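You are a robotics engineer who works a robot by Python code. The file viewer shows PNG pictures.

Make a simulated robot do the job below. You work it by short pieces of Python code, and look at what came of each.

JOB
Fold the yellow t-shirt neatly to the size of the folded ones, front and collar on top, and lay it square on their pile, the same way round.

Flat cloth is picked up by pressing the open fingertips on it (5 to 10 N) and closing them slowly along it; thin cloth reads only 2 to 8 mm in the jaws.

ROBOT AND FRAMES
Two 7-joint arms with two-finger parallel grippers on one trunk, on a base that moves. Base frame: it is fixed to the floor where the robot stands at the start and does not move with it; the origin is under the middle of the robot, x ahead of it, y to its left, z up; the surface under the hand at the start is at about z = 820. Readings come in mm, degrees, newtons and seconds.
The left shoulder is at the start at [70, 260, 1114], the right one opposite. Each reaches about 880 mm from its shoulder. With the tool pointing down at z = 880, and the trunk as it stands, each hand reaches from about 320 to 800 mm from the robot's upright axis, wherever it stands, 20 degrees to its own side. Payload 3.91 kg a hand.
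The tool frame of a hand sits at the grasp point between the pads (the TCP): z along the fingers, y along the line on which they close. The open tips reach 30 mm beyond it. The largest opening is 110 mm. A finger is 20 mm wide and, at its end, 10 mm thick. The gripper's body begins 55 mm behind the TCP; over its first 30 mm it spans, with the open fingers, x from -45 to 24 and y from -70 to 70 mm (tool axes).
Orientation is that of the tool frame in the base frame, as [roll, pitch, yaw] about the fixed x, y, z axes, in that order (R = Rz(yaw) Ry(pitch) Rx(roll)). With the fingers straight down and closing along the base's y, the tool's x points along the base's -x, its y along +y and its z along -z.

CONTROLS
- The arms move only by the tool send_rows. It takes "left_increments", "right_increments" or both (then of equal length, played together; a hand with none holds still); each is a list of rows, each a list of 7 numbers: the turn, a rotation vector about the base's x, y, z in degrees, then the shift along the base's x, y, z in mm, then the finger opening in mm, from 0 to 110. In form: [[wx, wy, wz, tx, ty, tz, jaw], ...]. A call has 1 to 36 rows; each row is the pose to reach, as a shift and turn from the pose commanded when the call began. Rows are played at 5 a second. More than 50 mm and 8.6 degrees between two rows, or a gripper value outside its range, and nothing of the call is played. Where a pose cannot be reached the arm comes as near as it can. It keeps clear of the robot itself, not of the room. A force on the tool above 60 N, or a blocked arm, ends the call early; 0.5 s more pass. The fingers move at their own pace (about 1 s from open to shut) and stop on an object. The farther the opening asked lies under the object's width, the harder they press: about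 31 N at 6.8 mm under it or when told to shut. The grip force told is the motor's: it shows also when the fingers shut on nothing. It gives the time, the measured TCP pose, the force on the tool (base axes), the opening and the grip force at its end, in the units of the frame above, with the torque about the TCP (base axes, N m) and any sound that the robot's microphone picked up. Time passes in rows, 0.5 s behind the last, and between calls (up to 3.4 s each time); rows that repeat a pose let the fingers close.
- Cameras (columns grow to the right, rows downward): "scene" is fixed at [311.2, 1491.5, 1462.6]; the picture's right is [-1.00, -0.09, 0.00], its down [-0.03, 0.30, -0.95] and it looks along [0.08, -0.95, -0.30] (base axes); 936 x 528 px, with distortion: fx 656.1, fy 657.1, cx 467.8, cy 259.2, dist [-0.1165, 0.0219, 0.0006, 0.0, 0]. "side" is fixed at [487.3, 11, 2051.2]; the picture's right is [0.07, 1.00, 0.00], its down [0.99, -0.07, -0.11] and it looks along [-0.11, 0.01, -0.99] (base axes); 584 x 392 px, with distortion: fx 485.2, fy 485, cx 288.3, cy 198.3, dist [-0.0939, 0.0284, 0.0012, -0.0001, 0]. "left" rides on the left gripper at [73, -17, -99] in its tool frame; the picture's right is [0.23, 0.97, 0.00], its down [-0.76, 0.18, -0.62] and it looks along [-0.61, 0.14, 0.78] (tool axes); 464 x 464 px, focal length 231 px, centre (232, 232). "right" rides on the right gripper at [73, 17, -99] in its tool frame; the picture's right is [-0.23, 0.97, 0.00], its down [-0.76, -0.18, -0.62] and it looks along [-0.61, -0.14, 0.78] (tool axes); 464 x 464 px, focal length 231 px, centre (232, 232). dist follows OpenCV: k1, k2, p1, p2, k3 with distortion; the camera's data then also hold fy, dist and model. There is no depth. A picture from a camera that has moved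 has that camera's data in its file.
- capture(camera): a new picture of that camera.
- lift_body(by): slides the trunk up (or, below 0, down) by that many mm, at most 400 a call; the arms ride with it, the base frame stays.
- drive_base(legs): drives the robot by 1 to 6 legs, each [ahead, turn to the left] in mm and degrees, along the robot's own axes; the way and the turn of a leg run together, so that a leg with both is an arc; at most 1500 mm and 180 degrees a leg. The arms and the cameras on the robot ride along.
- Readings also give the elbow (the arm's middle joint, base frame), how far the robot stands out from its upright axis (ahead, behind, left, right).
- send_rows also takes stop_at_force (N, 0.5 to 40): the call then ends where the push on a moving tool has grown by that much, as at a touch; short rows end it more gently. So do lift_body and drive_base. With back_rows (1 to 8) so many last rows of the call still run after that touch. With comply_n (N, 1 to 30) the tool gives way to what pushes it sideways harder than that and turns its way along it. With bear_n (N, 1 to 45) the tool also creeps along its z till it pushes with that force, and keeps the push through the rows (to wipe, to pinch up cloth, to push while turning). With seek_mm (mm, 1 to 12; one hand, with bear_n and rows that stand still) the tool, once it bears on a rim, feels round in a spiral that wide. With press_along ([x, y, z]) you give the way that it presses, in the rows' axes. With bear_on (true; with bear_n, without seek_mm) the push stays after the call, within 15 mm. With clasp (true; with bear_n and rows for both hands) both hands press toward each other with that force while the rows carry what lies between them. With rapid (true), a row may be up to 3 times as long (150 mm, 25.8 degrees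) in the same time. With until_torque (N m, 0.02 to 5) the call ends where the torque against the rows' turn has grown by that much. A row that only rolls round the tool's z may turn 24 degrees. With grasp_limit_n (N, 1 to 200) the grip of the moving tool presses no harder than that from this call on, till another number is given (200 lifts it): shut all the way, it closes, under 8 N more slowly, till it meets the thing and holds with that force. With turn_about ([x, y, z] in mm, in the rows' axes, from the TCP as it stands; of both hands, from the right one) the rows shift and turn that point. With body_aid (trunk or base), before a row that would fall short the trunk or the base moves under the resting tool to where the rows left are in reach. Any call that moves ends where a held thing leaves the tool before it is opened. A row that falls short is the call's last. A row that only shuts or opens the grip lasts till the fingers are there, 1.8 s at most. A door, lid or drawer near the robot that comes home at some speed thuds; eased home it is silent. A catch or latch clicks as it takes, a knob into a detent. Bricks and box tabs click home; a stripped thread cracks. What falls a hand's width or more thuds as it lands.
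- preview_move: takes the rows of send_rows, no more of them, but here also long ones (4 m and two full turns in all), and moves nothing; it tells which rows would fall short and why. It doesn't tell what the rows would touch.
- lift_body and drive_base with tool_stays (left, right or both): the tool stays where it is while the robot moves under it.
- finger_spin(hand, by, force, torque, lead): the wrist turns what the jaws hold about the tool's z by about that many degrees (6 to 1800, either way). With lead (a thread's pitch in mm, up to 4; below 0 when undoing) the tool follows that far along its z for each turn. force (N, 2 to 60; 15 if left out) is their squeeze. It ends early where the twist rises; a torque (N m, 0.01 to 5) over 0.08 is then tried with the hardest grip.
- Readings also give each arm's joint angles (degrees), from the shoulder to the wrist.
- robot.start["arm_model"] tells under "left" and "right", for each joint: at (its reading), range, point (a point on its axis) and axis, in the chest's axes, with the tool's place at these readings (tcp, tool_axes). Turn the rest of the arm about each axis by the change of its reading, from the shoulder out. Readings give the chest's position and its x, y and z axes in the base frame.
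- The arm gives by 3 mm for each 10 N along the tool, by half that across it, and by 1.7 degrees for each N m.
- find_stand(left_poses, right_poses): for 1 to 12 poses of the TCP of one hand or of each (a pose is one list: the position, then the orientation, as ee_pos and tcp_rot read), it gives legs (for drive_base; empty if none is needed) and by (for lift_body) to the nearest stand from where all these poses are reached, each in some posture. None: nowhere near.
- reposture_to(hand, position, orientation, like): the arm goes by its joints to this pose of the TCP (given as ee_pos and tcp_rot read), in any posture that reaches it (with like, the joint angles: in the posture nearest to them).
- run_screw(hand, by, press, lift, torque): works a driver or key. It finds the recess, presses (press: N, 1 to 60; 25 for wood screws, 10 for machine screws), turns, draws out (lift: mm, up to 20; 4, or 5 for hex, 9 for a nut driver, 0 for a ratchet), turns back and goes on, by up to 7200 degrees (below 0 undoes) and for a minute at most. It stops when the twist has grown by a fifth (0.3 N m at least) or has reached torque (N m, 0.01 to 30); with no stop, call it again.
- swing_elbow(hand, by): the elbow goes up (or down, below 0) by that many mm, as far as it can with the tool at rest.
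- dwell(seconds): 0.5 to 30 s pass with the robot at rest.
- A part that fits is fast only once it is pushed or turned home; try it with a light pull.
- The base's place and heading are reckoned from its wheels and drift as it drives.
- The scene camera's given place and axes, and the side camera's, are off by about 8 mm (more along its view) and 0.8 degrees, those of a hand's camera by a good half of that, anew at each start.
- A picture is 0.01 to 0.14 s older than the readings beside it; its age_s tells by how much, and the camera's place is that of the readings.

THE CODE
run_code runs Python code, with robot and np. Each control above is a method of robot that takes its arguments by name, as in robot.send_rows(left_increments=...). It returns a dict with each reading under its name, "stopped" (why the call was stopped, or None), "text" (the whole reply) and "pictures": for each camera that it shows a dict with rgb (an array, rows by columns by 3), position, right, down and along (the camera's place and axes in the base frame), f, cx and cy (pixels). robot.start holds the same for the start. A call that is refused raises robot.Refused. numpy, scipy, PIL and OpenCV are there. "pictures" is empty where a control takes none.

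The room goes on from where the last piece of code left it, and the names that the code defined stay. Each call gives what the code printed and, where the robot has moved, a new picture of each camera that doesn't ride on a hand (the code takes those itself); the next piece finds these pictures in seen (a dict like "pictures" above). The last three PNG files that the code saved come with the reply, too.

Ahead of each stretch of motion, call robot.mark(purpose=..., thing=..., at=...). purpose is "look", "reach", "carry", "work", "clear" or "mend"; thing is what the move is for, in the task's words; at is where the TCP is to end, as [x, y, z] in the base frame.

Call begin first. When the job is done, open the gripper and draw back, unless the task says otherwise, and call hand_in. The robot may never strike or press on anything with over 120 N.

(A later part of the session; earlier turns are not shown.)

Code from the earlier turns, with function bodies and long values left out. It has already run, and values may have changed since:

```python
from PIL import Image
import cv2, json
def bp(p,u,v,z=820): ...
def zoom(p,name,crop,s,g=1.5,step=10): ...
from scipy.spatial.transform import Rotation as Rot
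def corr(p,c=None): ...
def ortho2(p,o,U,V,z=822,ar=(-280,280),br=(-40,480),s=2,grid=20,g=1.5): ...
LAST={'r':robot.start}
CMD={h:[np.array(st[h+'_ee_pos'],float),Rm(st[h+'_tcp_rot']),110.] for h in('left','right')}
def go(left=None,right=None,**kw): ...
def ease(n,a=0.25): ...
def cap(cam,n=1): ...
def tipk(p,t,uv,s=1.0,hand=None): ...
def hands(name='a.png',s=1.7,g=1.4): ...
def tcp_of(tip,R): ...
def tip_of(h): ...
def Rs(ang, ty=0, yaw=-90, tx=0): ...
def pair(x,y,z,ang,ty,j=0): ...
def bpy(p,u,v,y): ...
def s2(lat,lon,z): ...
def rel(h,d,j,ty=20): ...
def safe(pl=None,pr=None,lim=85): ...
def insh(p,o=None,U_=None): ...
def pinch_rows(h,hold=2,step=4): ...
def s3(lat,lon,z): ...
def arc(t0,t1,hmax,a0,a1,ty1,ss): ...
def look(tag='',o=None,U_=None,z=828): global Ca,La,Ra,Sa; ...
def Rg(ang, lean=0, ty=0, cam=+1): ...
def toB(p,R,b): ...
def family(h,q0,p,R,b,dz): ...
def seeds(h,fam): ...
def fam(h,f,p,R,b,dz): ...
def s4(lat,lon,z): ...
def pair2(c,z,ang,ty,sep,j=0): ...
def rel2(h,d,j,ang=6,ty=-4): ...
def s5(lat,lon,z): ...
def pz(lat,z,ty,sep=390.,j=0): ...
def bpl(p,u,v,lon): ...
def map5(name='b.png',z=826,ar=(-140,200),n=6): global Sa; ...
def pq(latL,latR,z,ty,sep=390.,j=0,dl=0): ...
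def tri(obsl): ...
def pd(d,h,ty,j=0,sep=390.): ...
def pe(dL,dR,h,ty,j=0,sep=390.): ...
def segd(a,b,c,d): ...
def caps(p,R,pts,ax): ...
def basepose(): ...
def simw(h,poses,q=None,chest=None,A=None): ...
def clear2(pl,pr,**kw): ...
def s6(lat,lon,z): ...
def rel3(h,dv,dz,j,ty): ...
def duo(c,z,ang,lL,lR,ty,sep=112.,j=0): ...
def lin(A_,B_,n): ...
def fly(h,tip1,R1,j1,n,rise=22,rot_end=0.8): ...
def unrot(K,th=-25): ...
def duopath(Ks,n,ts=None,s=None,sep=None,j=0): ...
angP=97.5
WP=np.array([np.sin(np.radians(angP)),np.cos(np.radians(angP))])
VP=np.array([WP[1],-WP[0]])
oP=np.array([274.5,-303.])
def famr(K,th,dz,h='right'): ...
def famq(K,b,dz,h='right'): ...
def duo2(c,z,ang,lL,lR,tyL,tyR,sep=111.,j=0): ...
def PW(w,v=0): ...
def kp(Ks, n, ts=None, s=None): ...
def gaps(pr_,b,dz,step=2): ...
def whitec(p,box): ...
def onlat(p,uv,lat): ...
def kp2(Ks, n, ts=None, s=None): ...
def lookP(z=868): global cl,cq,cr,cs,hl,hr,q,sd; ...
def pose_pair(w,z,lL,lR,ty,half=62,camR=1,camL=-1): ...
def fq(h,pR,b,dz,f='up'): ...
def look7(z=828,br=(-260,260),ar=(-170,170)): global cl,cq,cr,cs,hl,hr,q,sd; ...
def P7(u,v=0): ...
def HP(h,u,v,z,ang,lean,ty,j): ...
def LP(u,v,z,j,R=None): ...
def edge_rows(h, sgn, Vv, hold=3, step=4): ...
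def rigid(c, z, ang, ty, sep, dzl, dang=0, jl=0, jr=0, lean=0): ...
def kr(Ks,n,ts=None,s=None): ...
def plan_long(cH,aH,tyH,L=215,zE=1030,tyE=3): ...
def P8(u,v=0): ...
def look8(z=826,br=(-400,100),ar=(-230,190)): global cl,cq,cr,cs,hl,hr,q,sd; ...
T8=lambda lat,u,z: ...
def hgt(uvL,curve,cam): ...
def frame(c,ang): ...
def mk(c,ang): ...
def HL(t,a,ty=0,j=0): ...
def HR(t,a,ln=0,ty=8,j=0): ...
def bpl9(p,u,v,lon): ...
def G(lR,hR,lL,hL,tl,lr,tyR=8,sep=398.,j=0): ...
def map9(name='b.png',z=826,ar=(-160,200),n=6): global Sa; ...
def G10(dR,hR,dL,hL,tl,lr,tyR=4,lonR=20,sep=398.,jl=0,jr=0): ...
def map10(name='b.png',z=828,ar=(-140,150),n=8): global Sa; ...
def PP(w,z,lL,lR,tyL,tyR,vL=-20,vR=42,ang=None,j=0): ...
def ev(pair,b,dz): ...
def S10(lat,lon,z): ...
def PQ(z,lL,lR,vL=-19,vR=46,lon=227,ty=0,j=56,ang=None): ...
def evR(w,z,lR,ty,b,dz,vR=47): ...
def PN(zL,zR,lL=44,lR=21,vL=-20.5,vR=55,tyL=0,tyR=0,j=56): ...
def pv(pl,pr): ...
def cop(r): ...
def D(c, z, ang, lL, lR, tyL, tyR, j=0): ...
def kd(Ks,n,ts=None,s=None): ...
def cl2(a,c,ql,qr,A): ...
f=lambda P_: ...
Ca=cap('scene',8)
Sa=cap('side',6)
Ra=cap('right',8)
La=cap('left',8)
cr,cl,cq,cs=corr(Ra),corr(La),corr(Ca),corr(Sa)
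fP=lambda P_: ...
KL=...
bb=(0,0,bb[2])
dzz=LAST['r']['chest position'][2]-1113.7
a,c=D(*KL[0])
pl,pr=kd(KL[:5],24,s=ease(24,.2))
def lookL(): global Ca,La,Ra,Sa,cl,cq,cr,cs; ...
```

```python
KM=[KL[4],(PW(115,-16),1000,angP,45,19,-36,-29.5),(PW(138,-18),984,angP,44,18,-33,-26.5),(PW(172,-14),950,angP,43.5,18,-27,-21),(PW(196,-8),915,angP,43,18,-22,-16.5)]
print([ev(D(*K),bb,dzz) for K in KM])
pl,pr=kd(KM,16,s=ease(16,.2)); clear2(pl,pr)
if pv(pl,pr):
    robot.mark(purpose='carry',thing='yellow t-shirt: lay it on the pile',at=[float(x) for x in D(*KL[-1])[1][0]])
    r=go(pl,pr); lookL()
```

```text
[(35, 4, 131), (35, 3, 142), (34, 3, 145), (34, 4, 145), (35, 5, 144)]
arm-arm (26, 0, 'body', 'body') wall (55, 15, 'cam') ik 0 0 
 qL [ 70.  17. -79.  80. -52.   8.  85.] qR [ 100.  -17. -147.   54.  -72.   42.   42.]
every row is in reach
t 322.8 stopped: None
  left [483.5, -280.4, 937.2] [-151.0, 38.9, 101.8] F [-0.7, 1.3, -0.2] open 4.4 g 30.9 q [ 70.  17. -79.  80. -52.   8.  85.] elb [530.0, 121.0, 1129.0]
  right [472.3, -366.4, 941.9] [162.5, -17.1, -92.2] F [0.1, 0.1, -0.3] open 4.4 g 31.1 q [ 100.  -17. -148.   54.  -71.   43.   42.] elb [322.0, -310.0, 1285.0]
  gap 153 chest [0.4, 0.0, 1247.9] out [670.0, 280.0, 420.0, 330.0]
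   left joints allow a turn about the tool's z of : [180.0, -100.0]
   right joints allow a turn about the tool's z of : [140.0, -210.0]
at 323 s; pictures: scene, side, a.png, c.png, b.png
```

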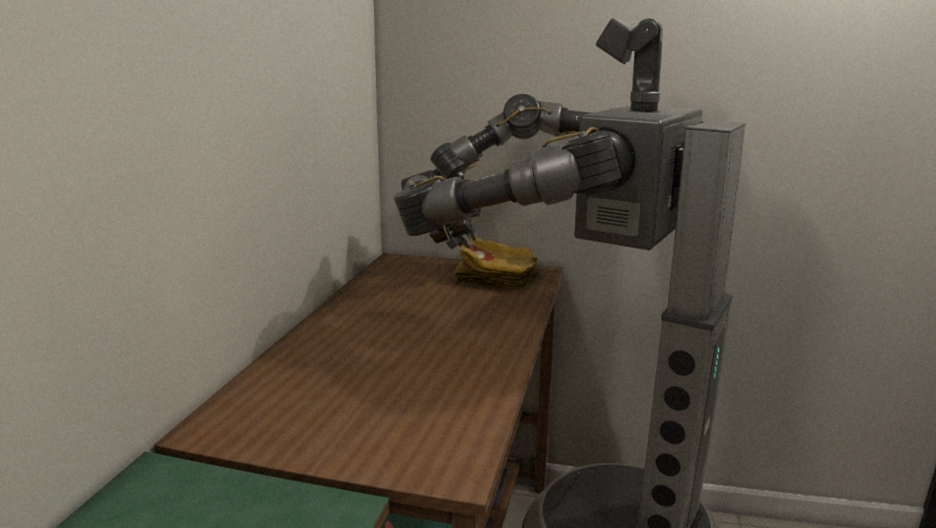

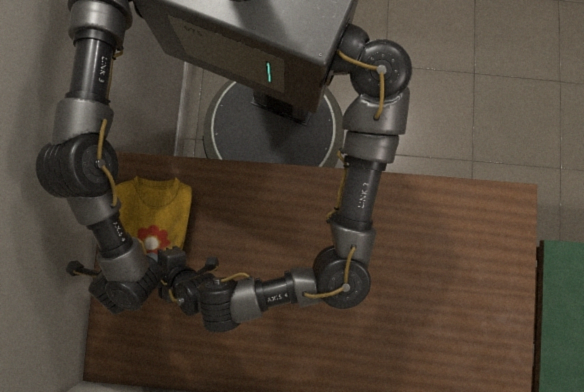

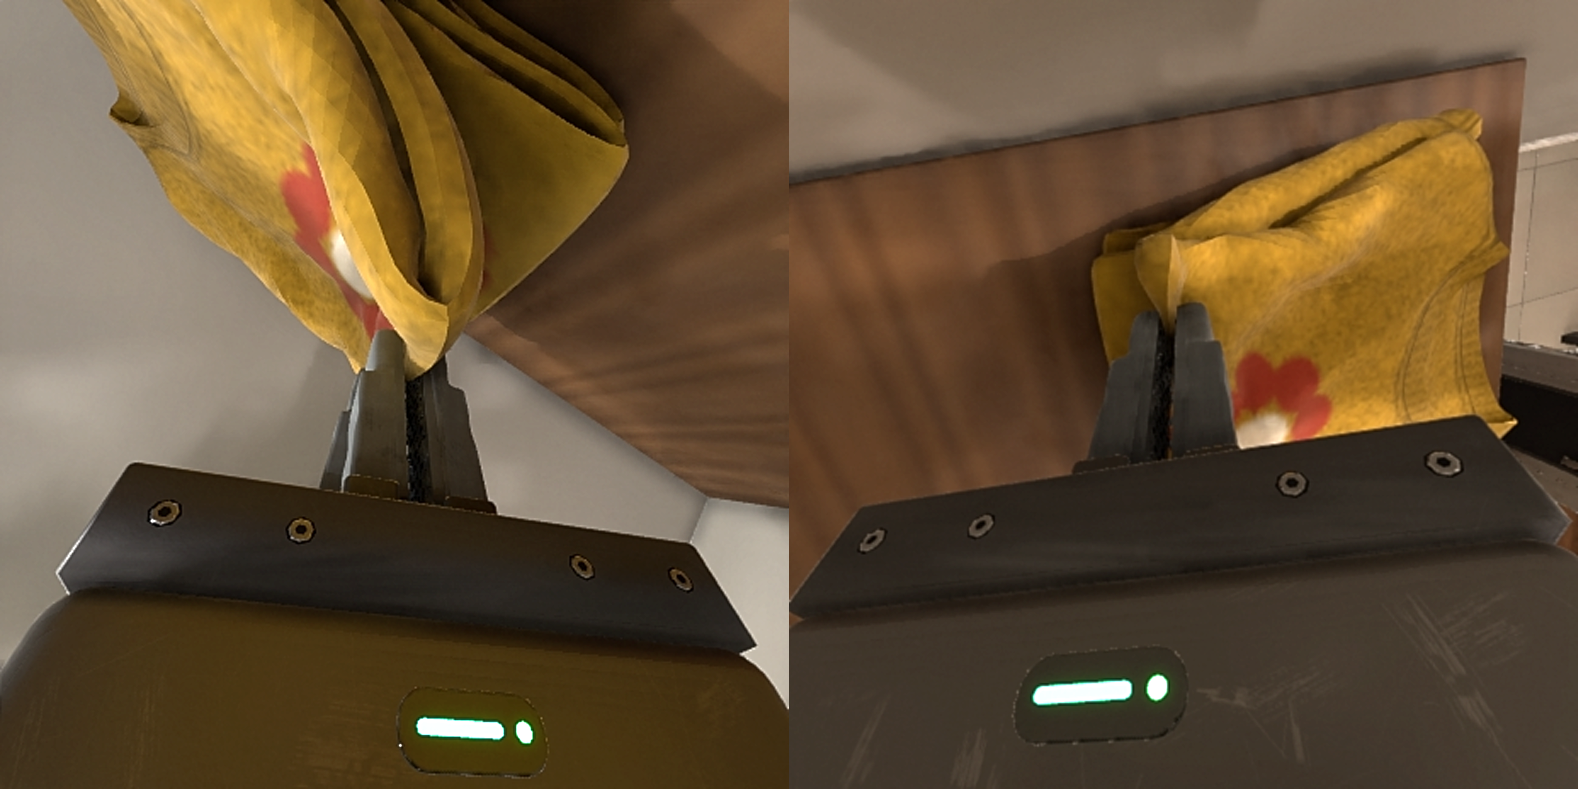

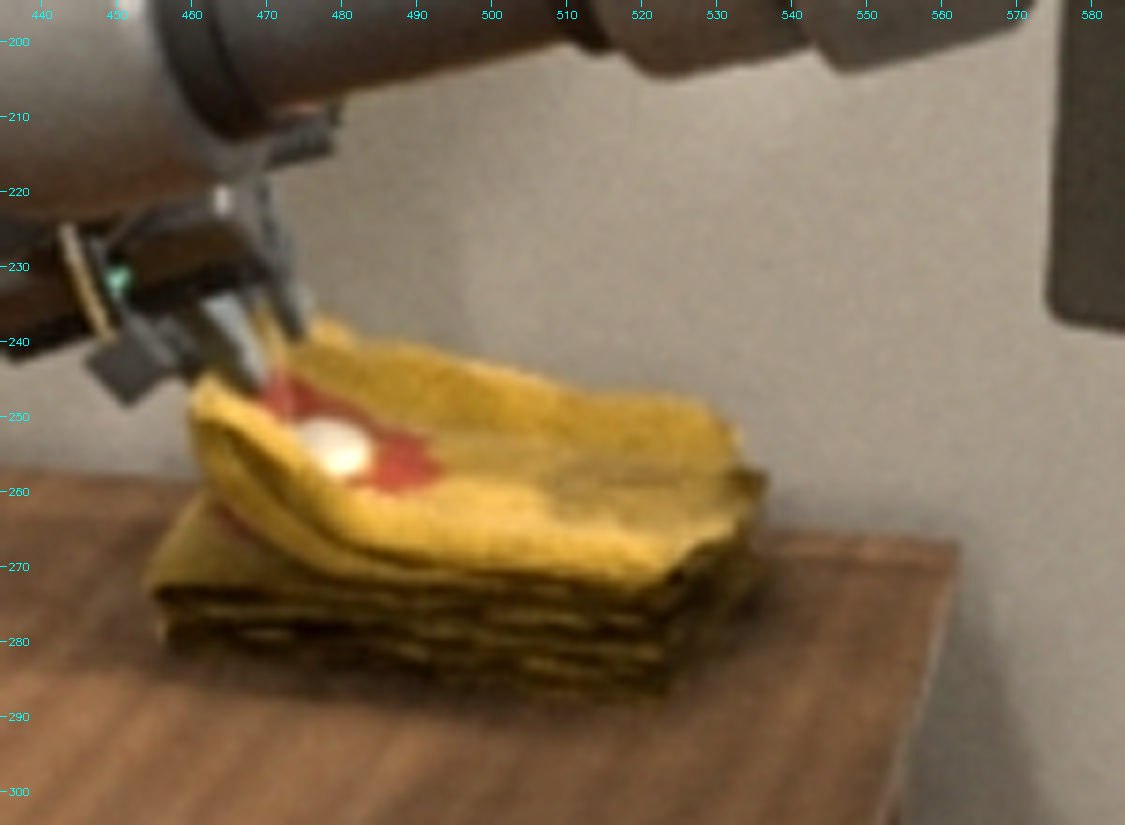

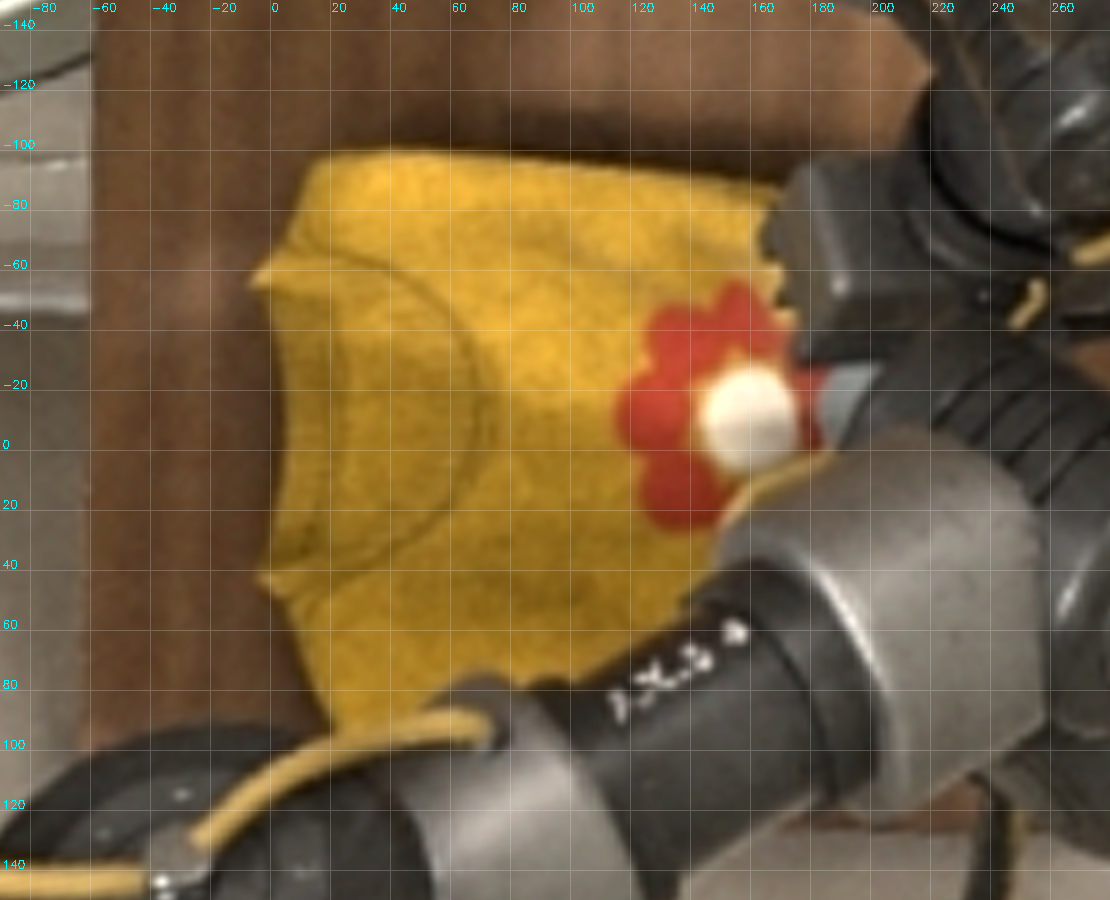

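```python
print('right cam',fP(cr['position']),'left cam',fP(cl['position']))
Image.fromarray(ortho2(cr,oP,WP,VP,z=865,ar=(-80,150),br=(-40,260),s=4.2,g=2.0)).save('a.png')
zoom(Ra,'b.png',(170,50,440,270),5,2.0); zoom(La,'c.png',(40,0,390,240),4,2.2)
x,e=tri([(cr,(424,146)),(cq,(536.5,257.5))]); print('far collar tip',fP(x),e)
x,e=tri([(cr,(426,248)),(cq,(534,262))]); print('near collar tip?',fP(x),e)
for nm,uv,lat in(('far shoulder top',(528,248),92),('far side top',(490,240.5),85),('near shoulder top',(522,267),-88),('near side top',(495,261),-80)): print(nm,onlat(cq,uv,lat))
```

```text
right cam [  75.5  219.1 1058.4] left cam [-175.3  189.6  962.1]
far collar tip [ 36.8  -1.5 874.2] [0.8, 0.8]
near collar tip? [-62.5  -2.5 889.5] [5.2, 5.2]
far shoulder top [ 92.   30.5 885. ]
far side top [ 85.  145.4 902.6]
near shoulder top [-88.   23.3 885. ]
near side top [-80.  100.1 894. ]
at 323 s; pictures: a.png, b.png, c.png
```

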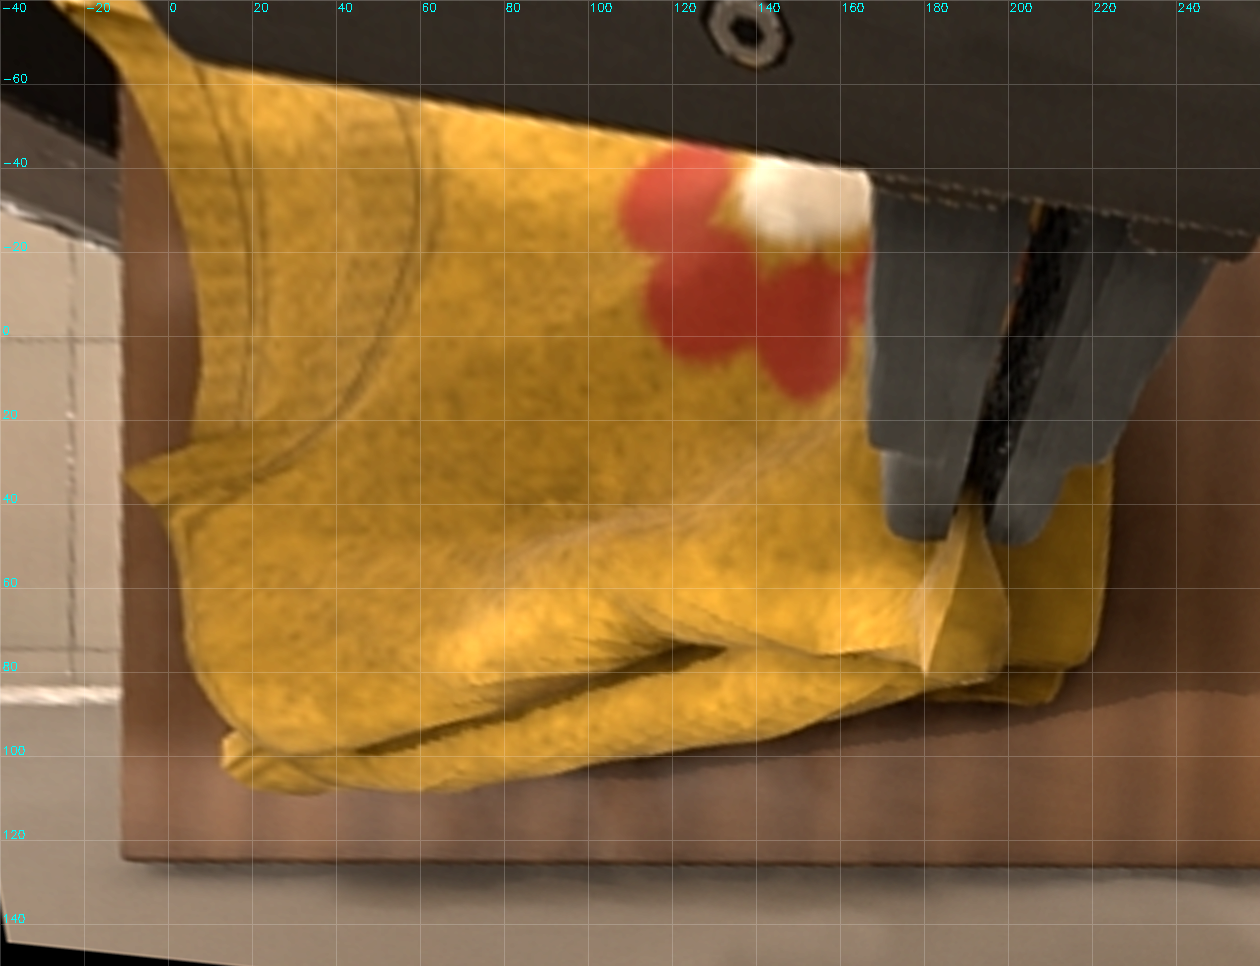

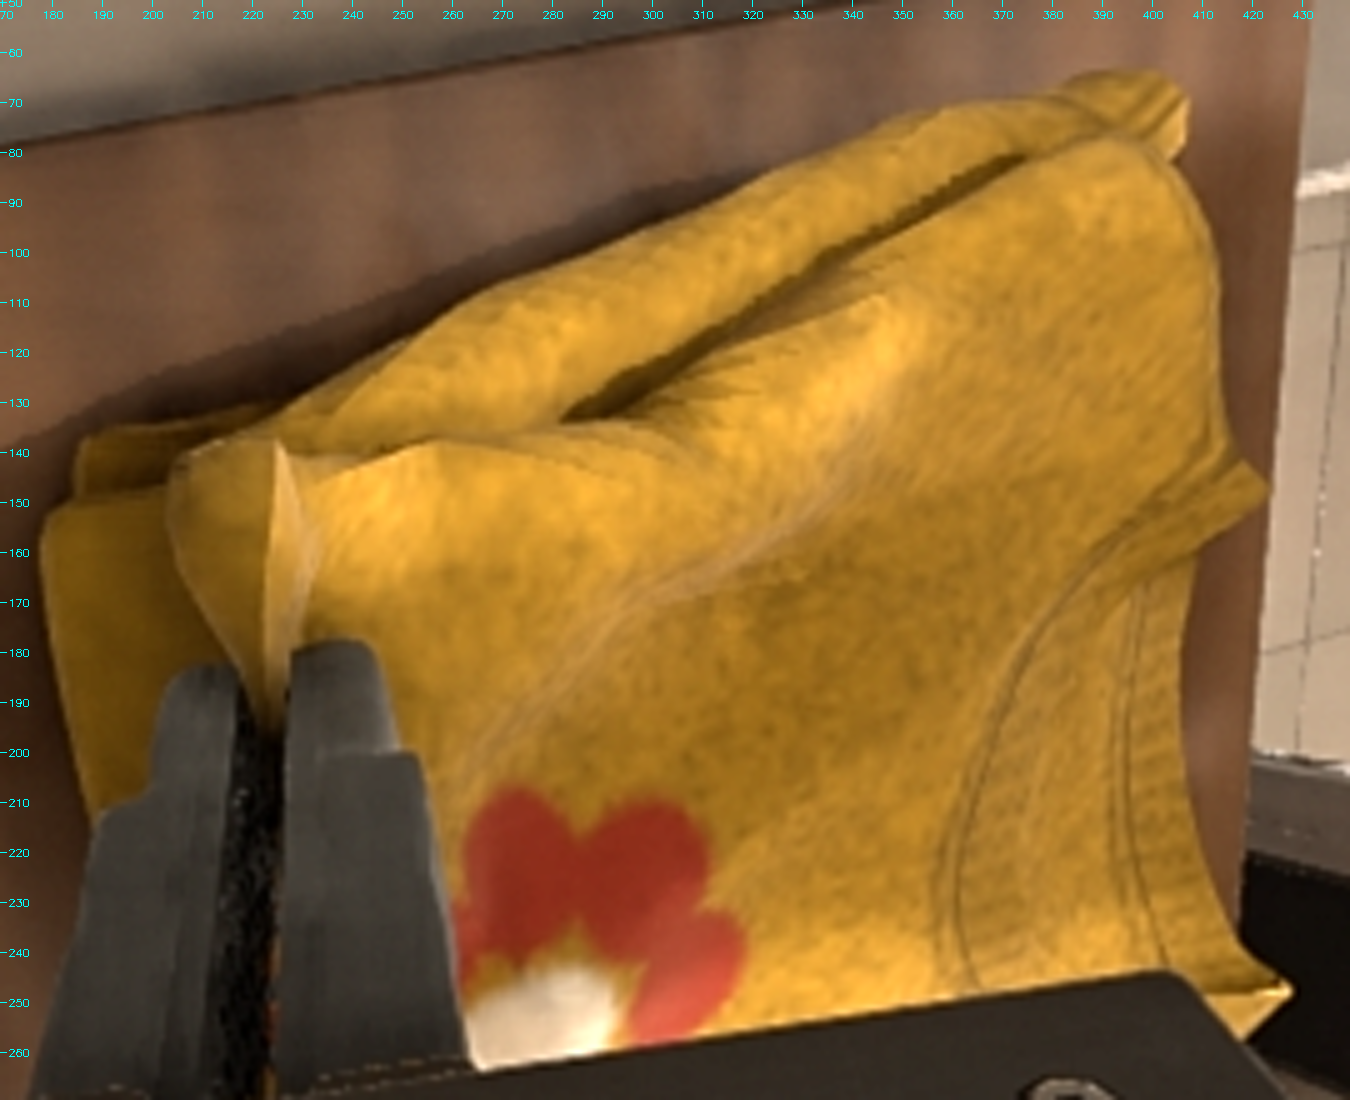

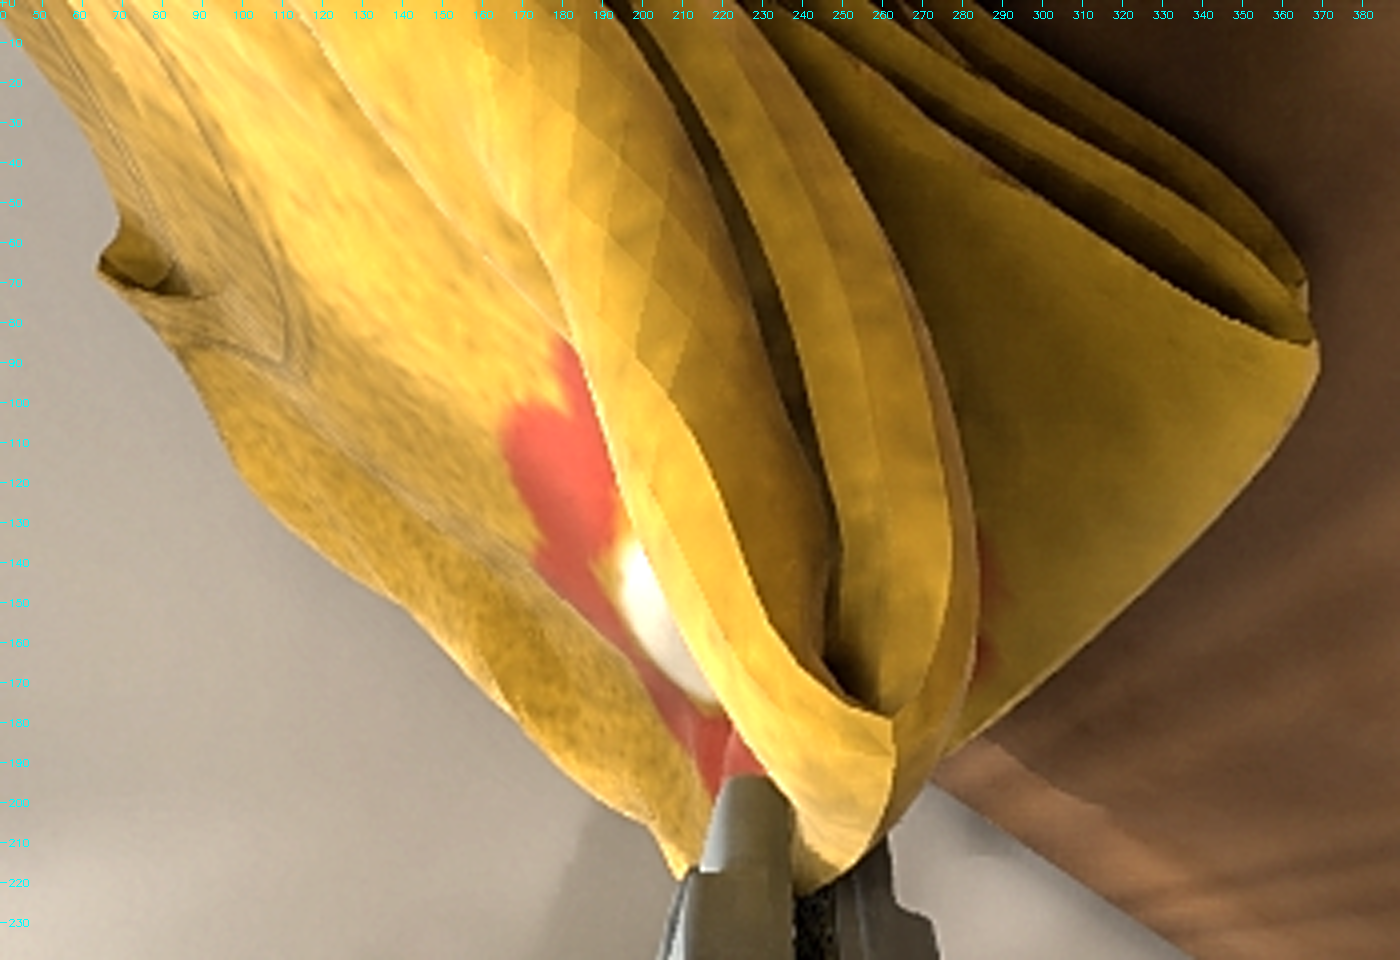

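```python
KN=[KM[-1],(PW(205,-3),899,angP,42.5,18,-20,-14.5),(PW(210,1),884,angP,42,18,-18,-12.5)]
print([ev(D(*K),bb,dzz) for K in KN+[(PW(228,1),888,angP,42,18,-17,-10),(PW(238,-2),915,angP,42,18,-14,-8)]])
pl,pr=kd(KN,8,s=ease(8,.3)); clear2(pl,pr)
if pv(pl,pr):
    robot.mark(purpose='carry',thing='yellow t-shirt: set the fold end down on the pile',at=[float(x) for x in pr[-1][0]])
    r=go(pl,pr); lookL()
```

```text
[(35, 5, 144), (36, 6, 141), (37, 7, 132), (38, 8, 142), (36, 8, 138)]
arm-arm (25, 7, 'body', 'body') wall (46, 7, 'cam') ik 0 0 
 qL [ 70.  15. -82.  75. -50.   7.  80.] qR [  97.  -15. -146.   53.  -69.   36.   44.]
every row is in reach
t 325.0 stopped: None
  left [494.8, -290.7, 907.4] [-156.2, 39.5, 98.5] F [-0.8, 0.4, -0.1] open 4.4 g 30.5 q [ 70.  15. -82.  75. -49.   7.  80.] elb [524.0, 106.9, 1123.0]
  right [482.5, -376.7, 911.6] [166.8, -17.7, -93.4] F [-0.1, 0.5, -0.1] open 4.4 g 31.3 q [  95.  -15. -143.   50.  -72.   34.   41.] elb [322.0, -324.0, 1258.0]
  gap 139 chest [0.1, 0.1, 1249.3] out [670.0, 280.0, 400.0, 330.0]
   left joints allow a turn about the tool's z of : [180.0, -110.0]
   right joints allow a turn about the tool's z of : [140.0, -210.0]
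at 325 s; pictures: scene, side, a.png, c.png, b.png
```

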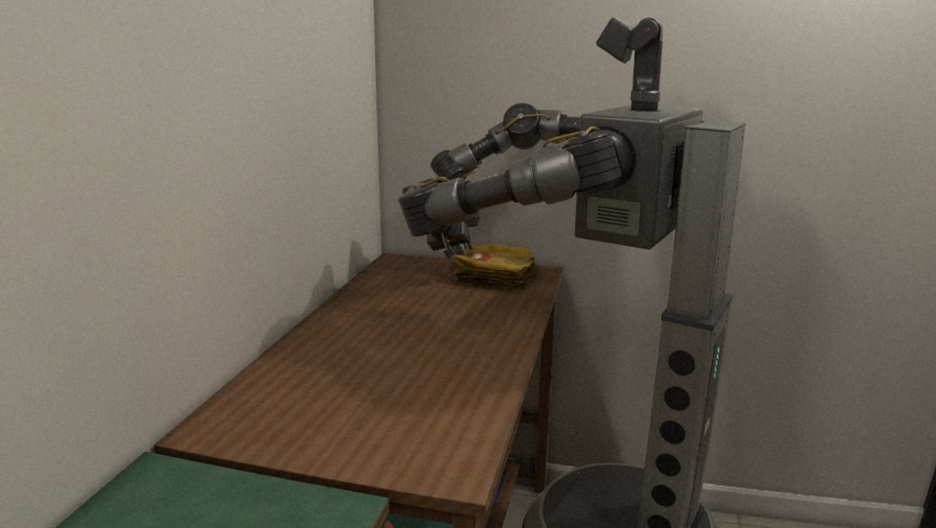

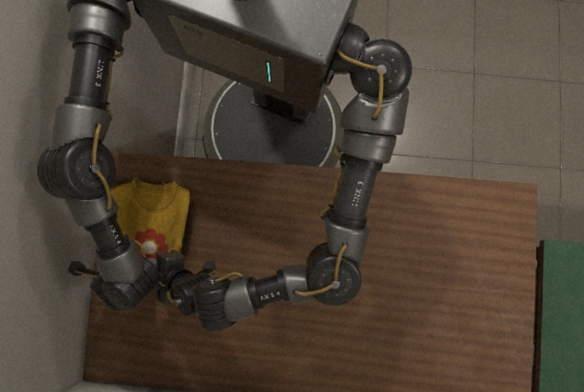

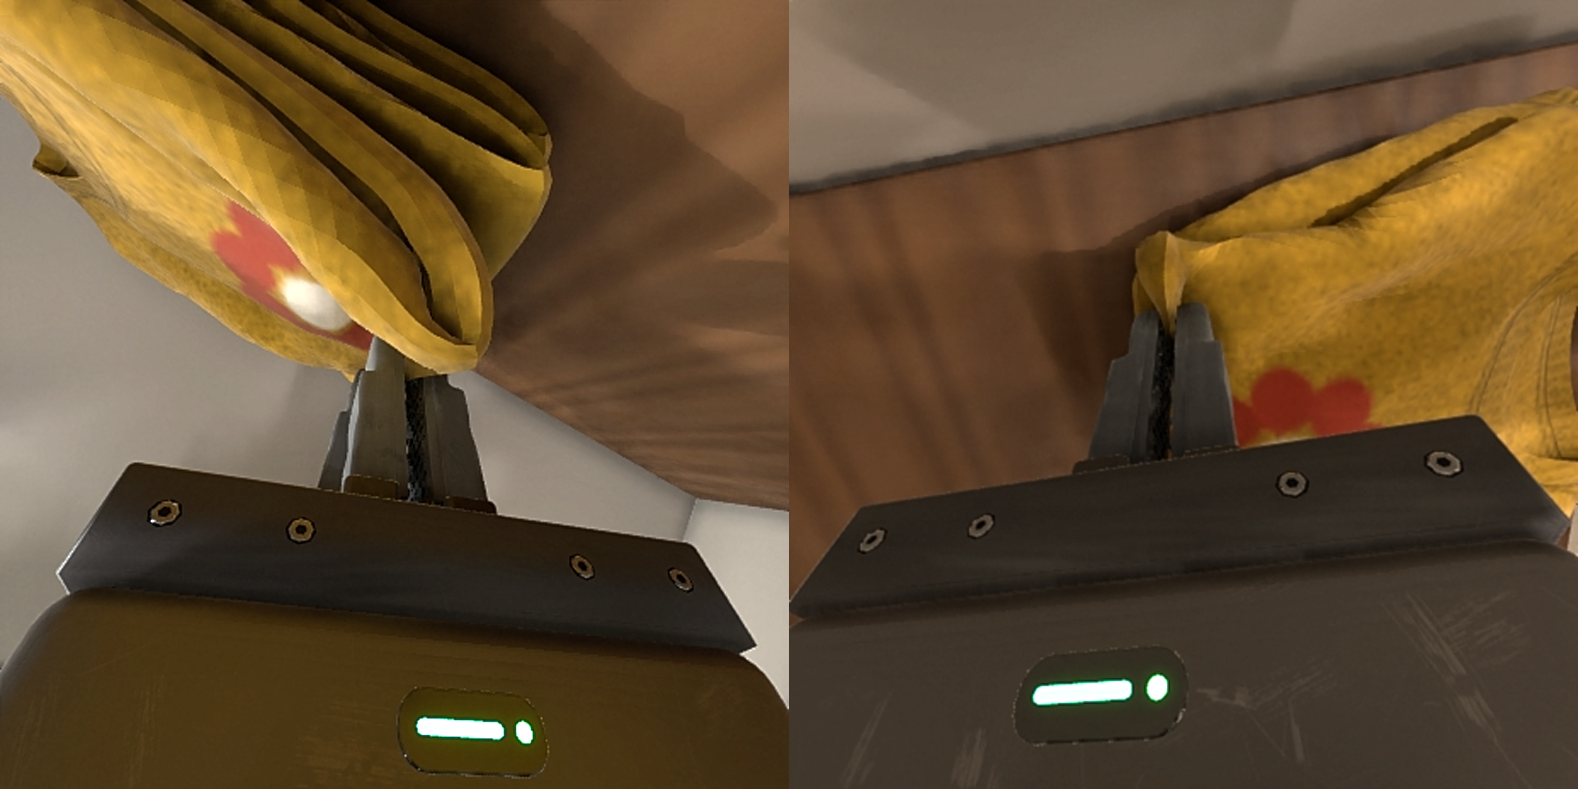

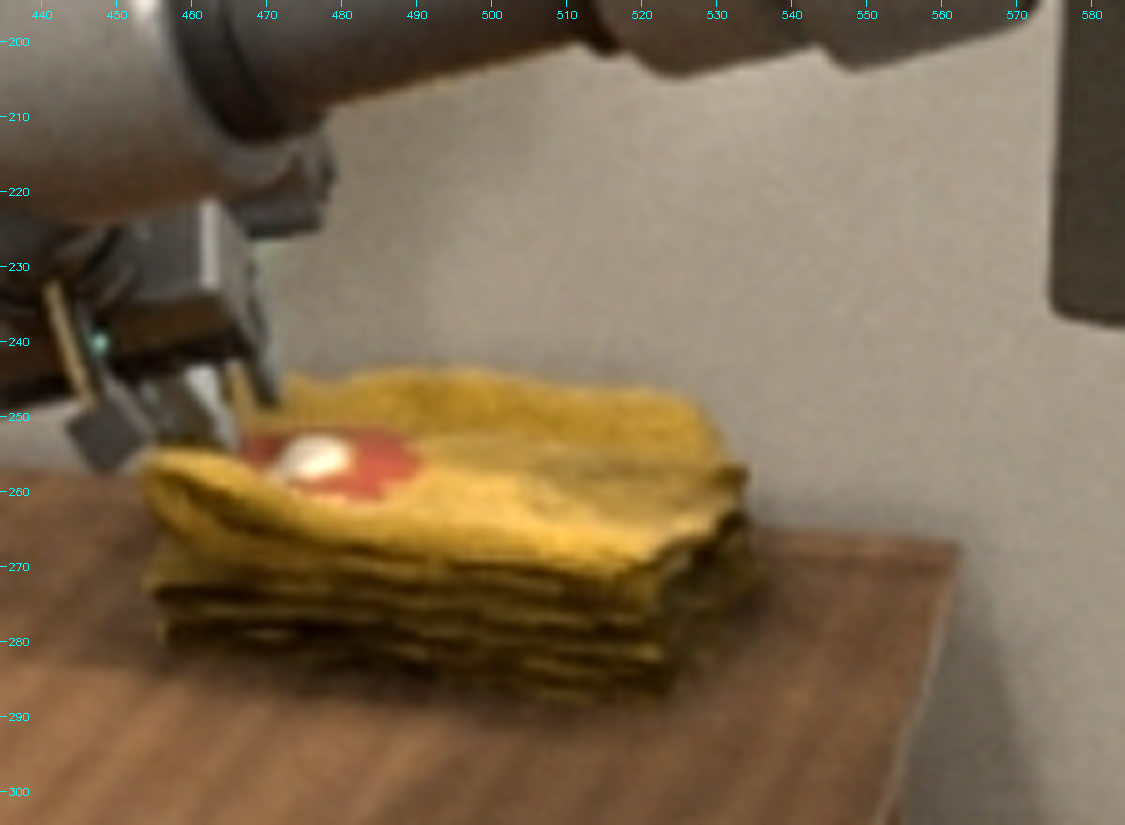

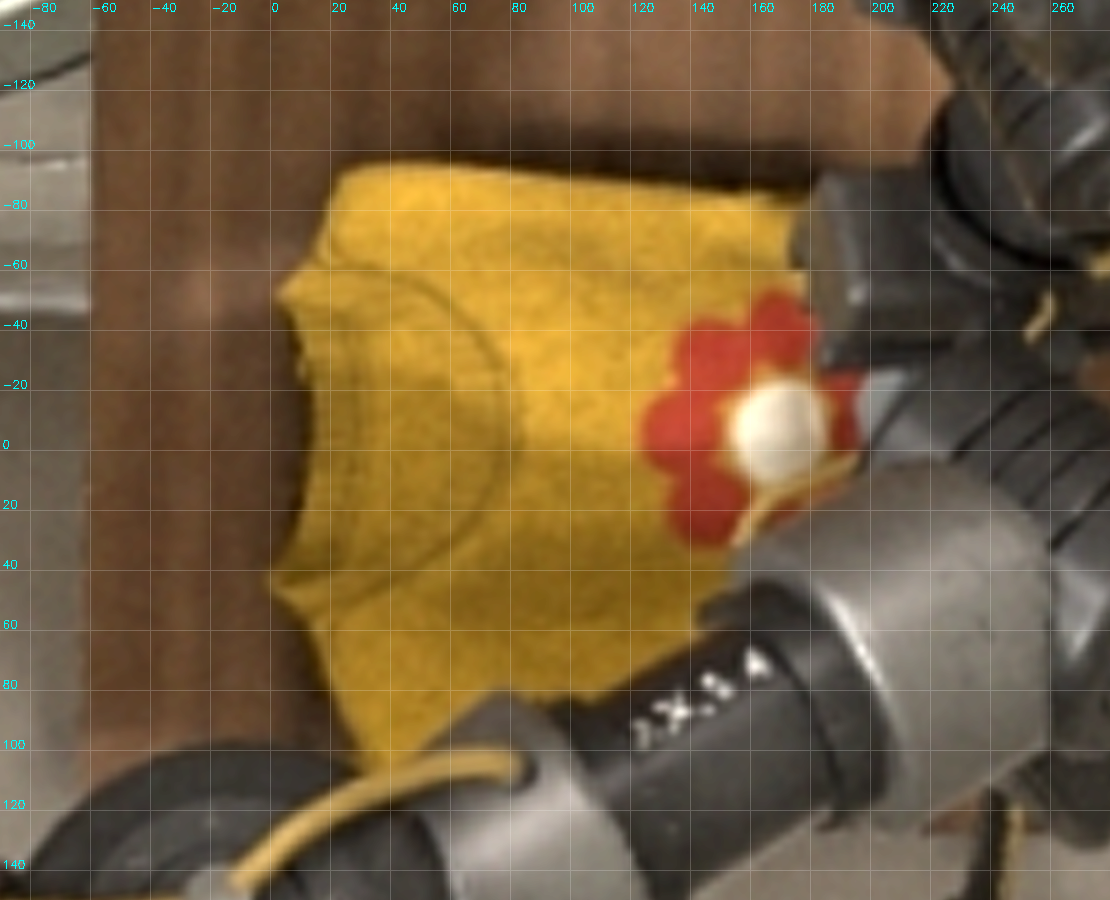

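```python
lookL()
print('right cam',fP(cr['position']),'left cam',fP(cl['position']),'tips',fP(tip_of('left')),fP(tip_of('right')))
Image.fromarray(ortho2(cr,oP,WP,VP,z=862,ar=(-80,150),br=(-40,260),s=4.2,g=2.0)).save('a.png')
zoom(La,'b.png',(0,0,350,240),4,2.2)
for nm,uv,lat in(('far shoulder top',(523,246.5),95),('far side top',(495,243.5),80),('near shoulder top',(520,268),-88),('near side top',(490,262),-75),('ridge near end',(456,255),-85),('near bottom',(490,271),-88)): print(nm,onlat(cq,uv,lat))
```

```text
right cam [  84.2  221.9 1029.1] left cam [-166.2  200.6  932.7] tips [-20.4 210.  886. ] [ 55.6 210.  884. ]
far shoulder top [ 95.   46.1 887.7]
far side top [ 80.  129.  895.8]
near shoulder top [-88.   28.8 881.7]
near side top [-75.  115.  888.3]
ridge near end [-85.  209.9 905. ]
near bottom [-88.  112.3 866.5]
at 325 s; pictures: c.png, a.png, b.png
```

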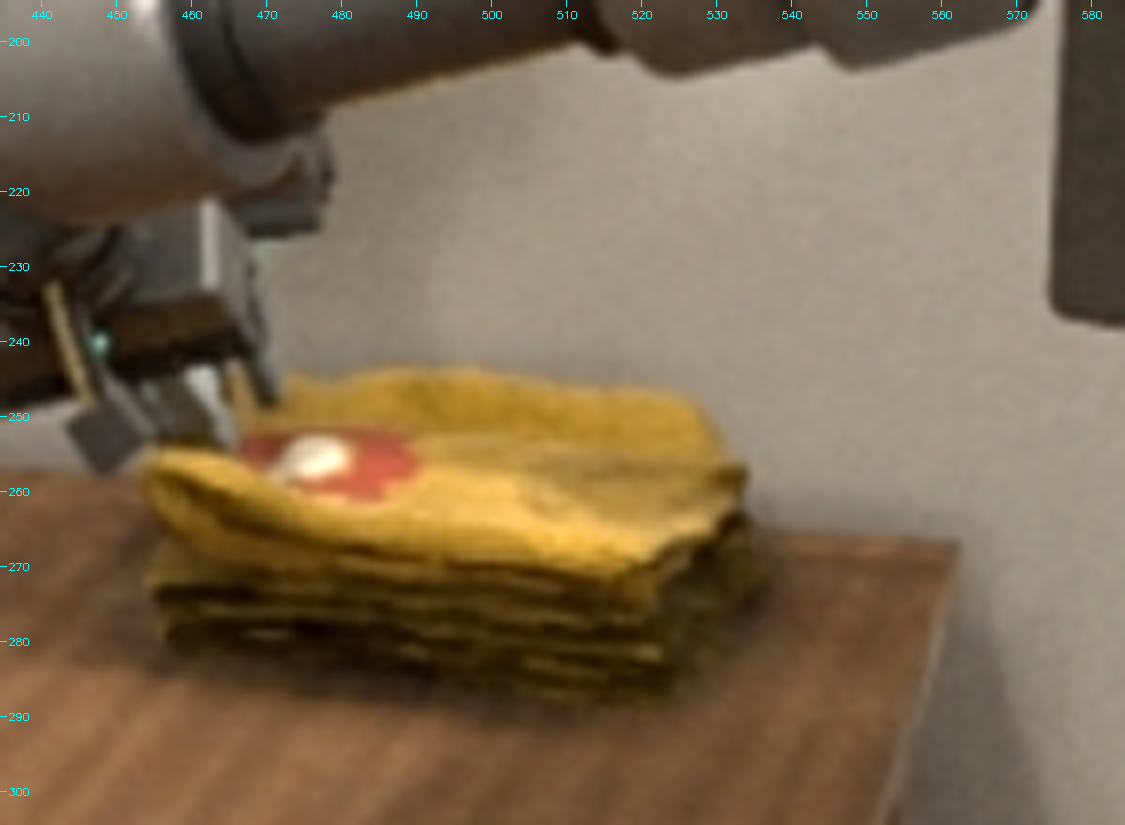

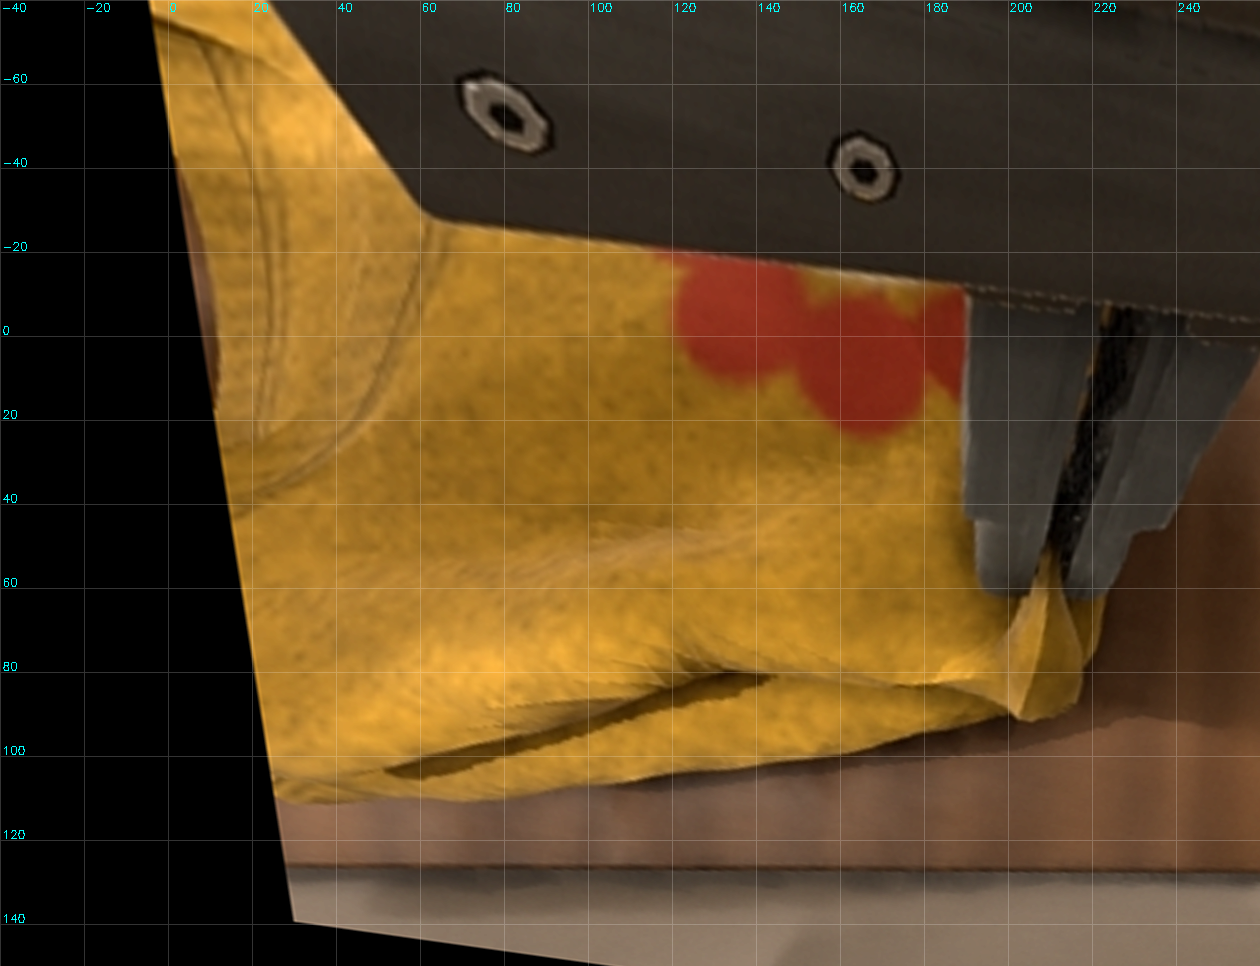

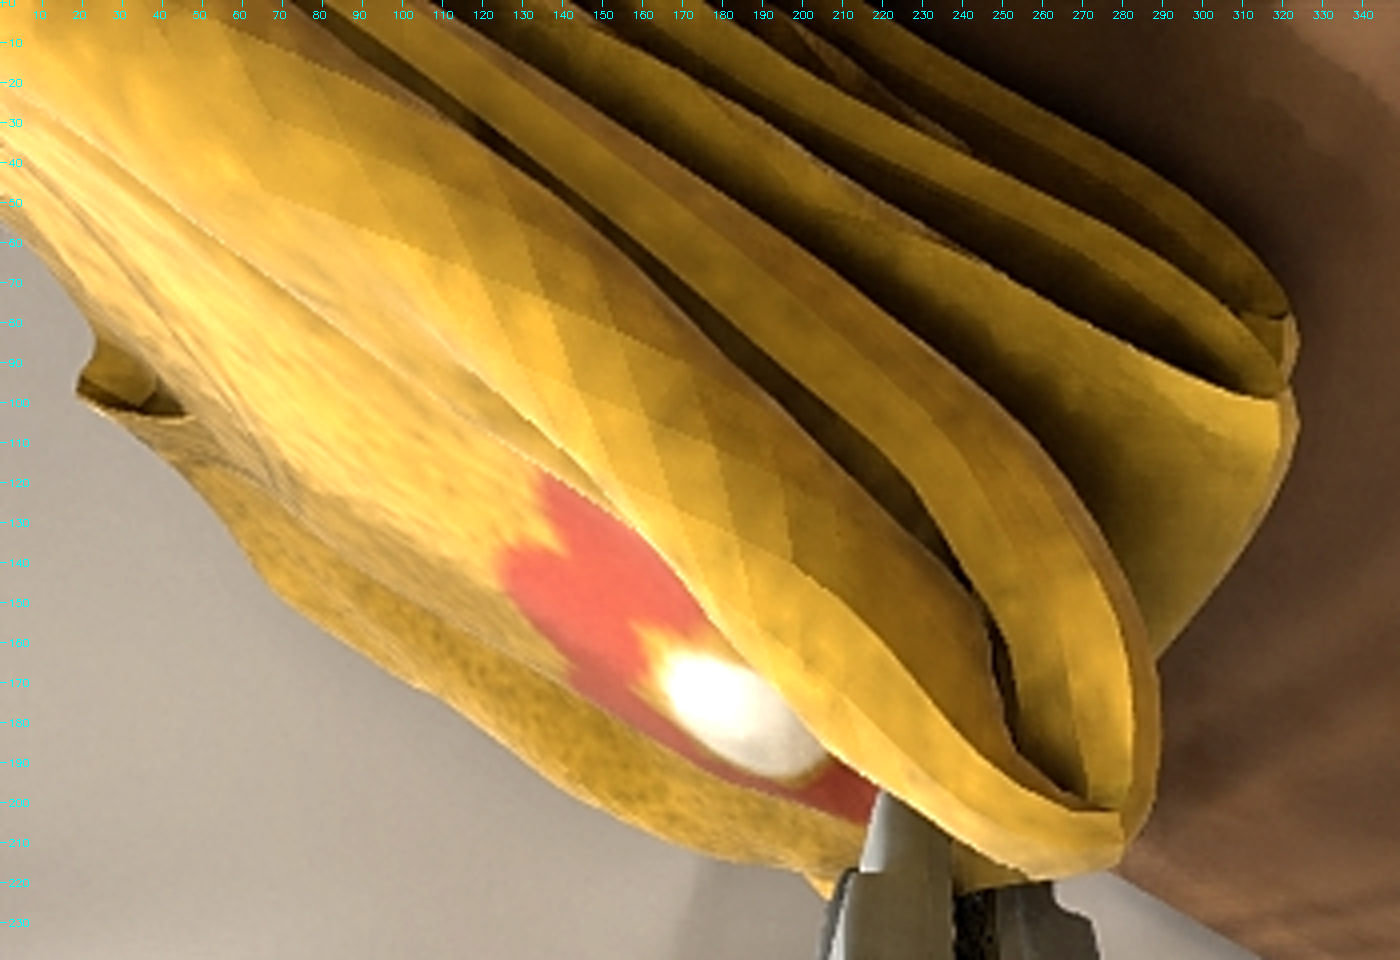

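```python
KR=[KN[-1]+(4.4,),(PW(225,1),885,angP,42,18,-16,-10.5,36),(PW(233,0),895,angP,42,18,-15,-9.5,40),(PW(238,-3),928,angP,42,18,-14,-9,40)]
ss=np.arange(1,15)/14
pl,pr=kd(KR,14,ts=np.array([0,.4,.62,1.]),s=ss)
print([round(j) for _,_,j in pl]); print([ev(D(*K),bb,dzz) for K in KR]); clear2(pl,pr)
if pv(pl,pr):
    robot.mark(purpose='clear',thing='yellow t-shirt: let the fold end go',at=[float(x) for x in pr[-1][0]])
    r=go(pl,pr); lookL()
```

```text
[12, 20, 26, 31, 35, 37, 39, 40, 40, 40, 40, 40, 40, 40]
[(37, 7, 132), (37, 7, 142), (37, 7, 146), (36, 7, 147)]
arm-arm (25, 13, 'body', 'body') wall (46, 0, 'cam') ik 0 0 
 qL [ 75.  16. -82.  76. -52.   7.  80.] qR [  99.  -16. -144.   47.  -73.   37.   39.]
every row is in reach
t 328.6 stopped: None
  left [521.9, -290.6, 951.3] [-161.6, 40.6, 95.0] F [-0.5, 0.7, -0.4] open 38.5 g 0.0 q [ 74.  16. -81.  76. -52.   6.  80.] elb [534.0, 110.0, 1152.0]
  right [509.7, -376.4, 956.1] [170.3, -17.9, -94.5] F [0.0, -0.1, 0.0] open 38.5 g 0.1 q [  99.  -16. -144.   46.  -74.   37.   39.] elb [322.0, -312.0, 1280.0]
  gap 151 chest [0.5, -0.2, 1249.3] out [690.0, 280.0, 410.0, 330.0]
   left joints allow a turn about the tool's z of : [180.0, -110.0]
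   right joints allow a turn about the tool's z of : [140.0, -210.0]
at 329 s; pictures: scene, side, a.png, c.png, b.png
```

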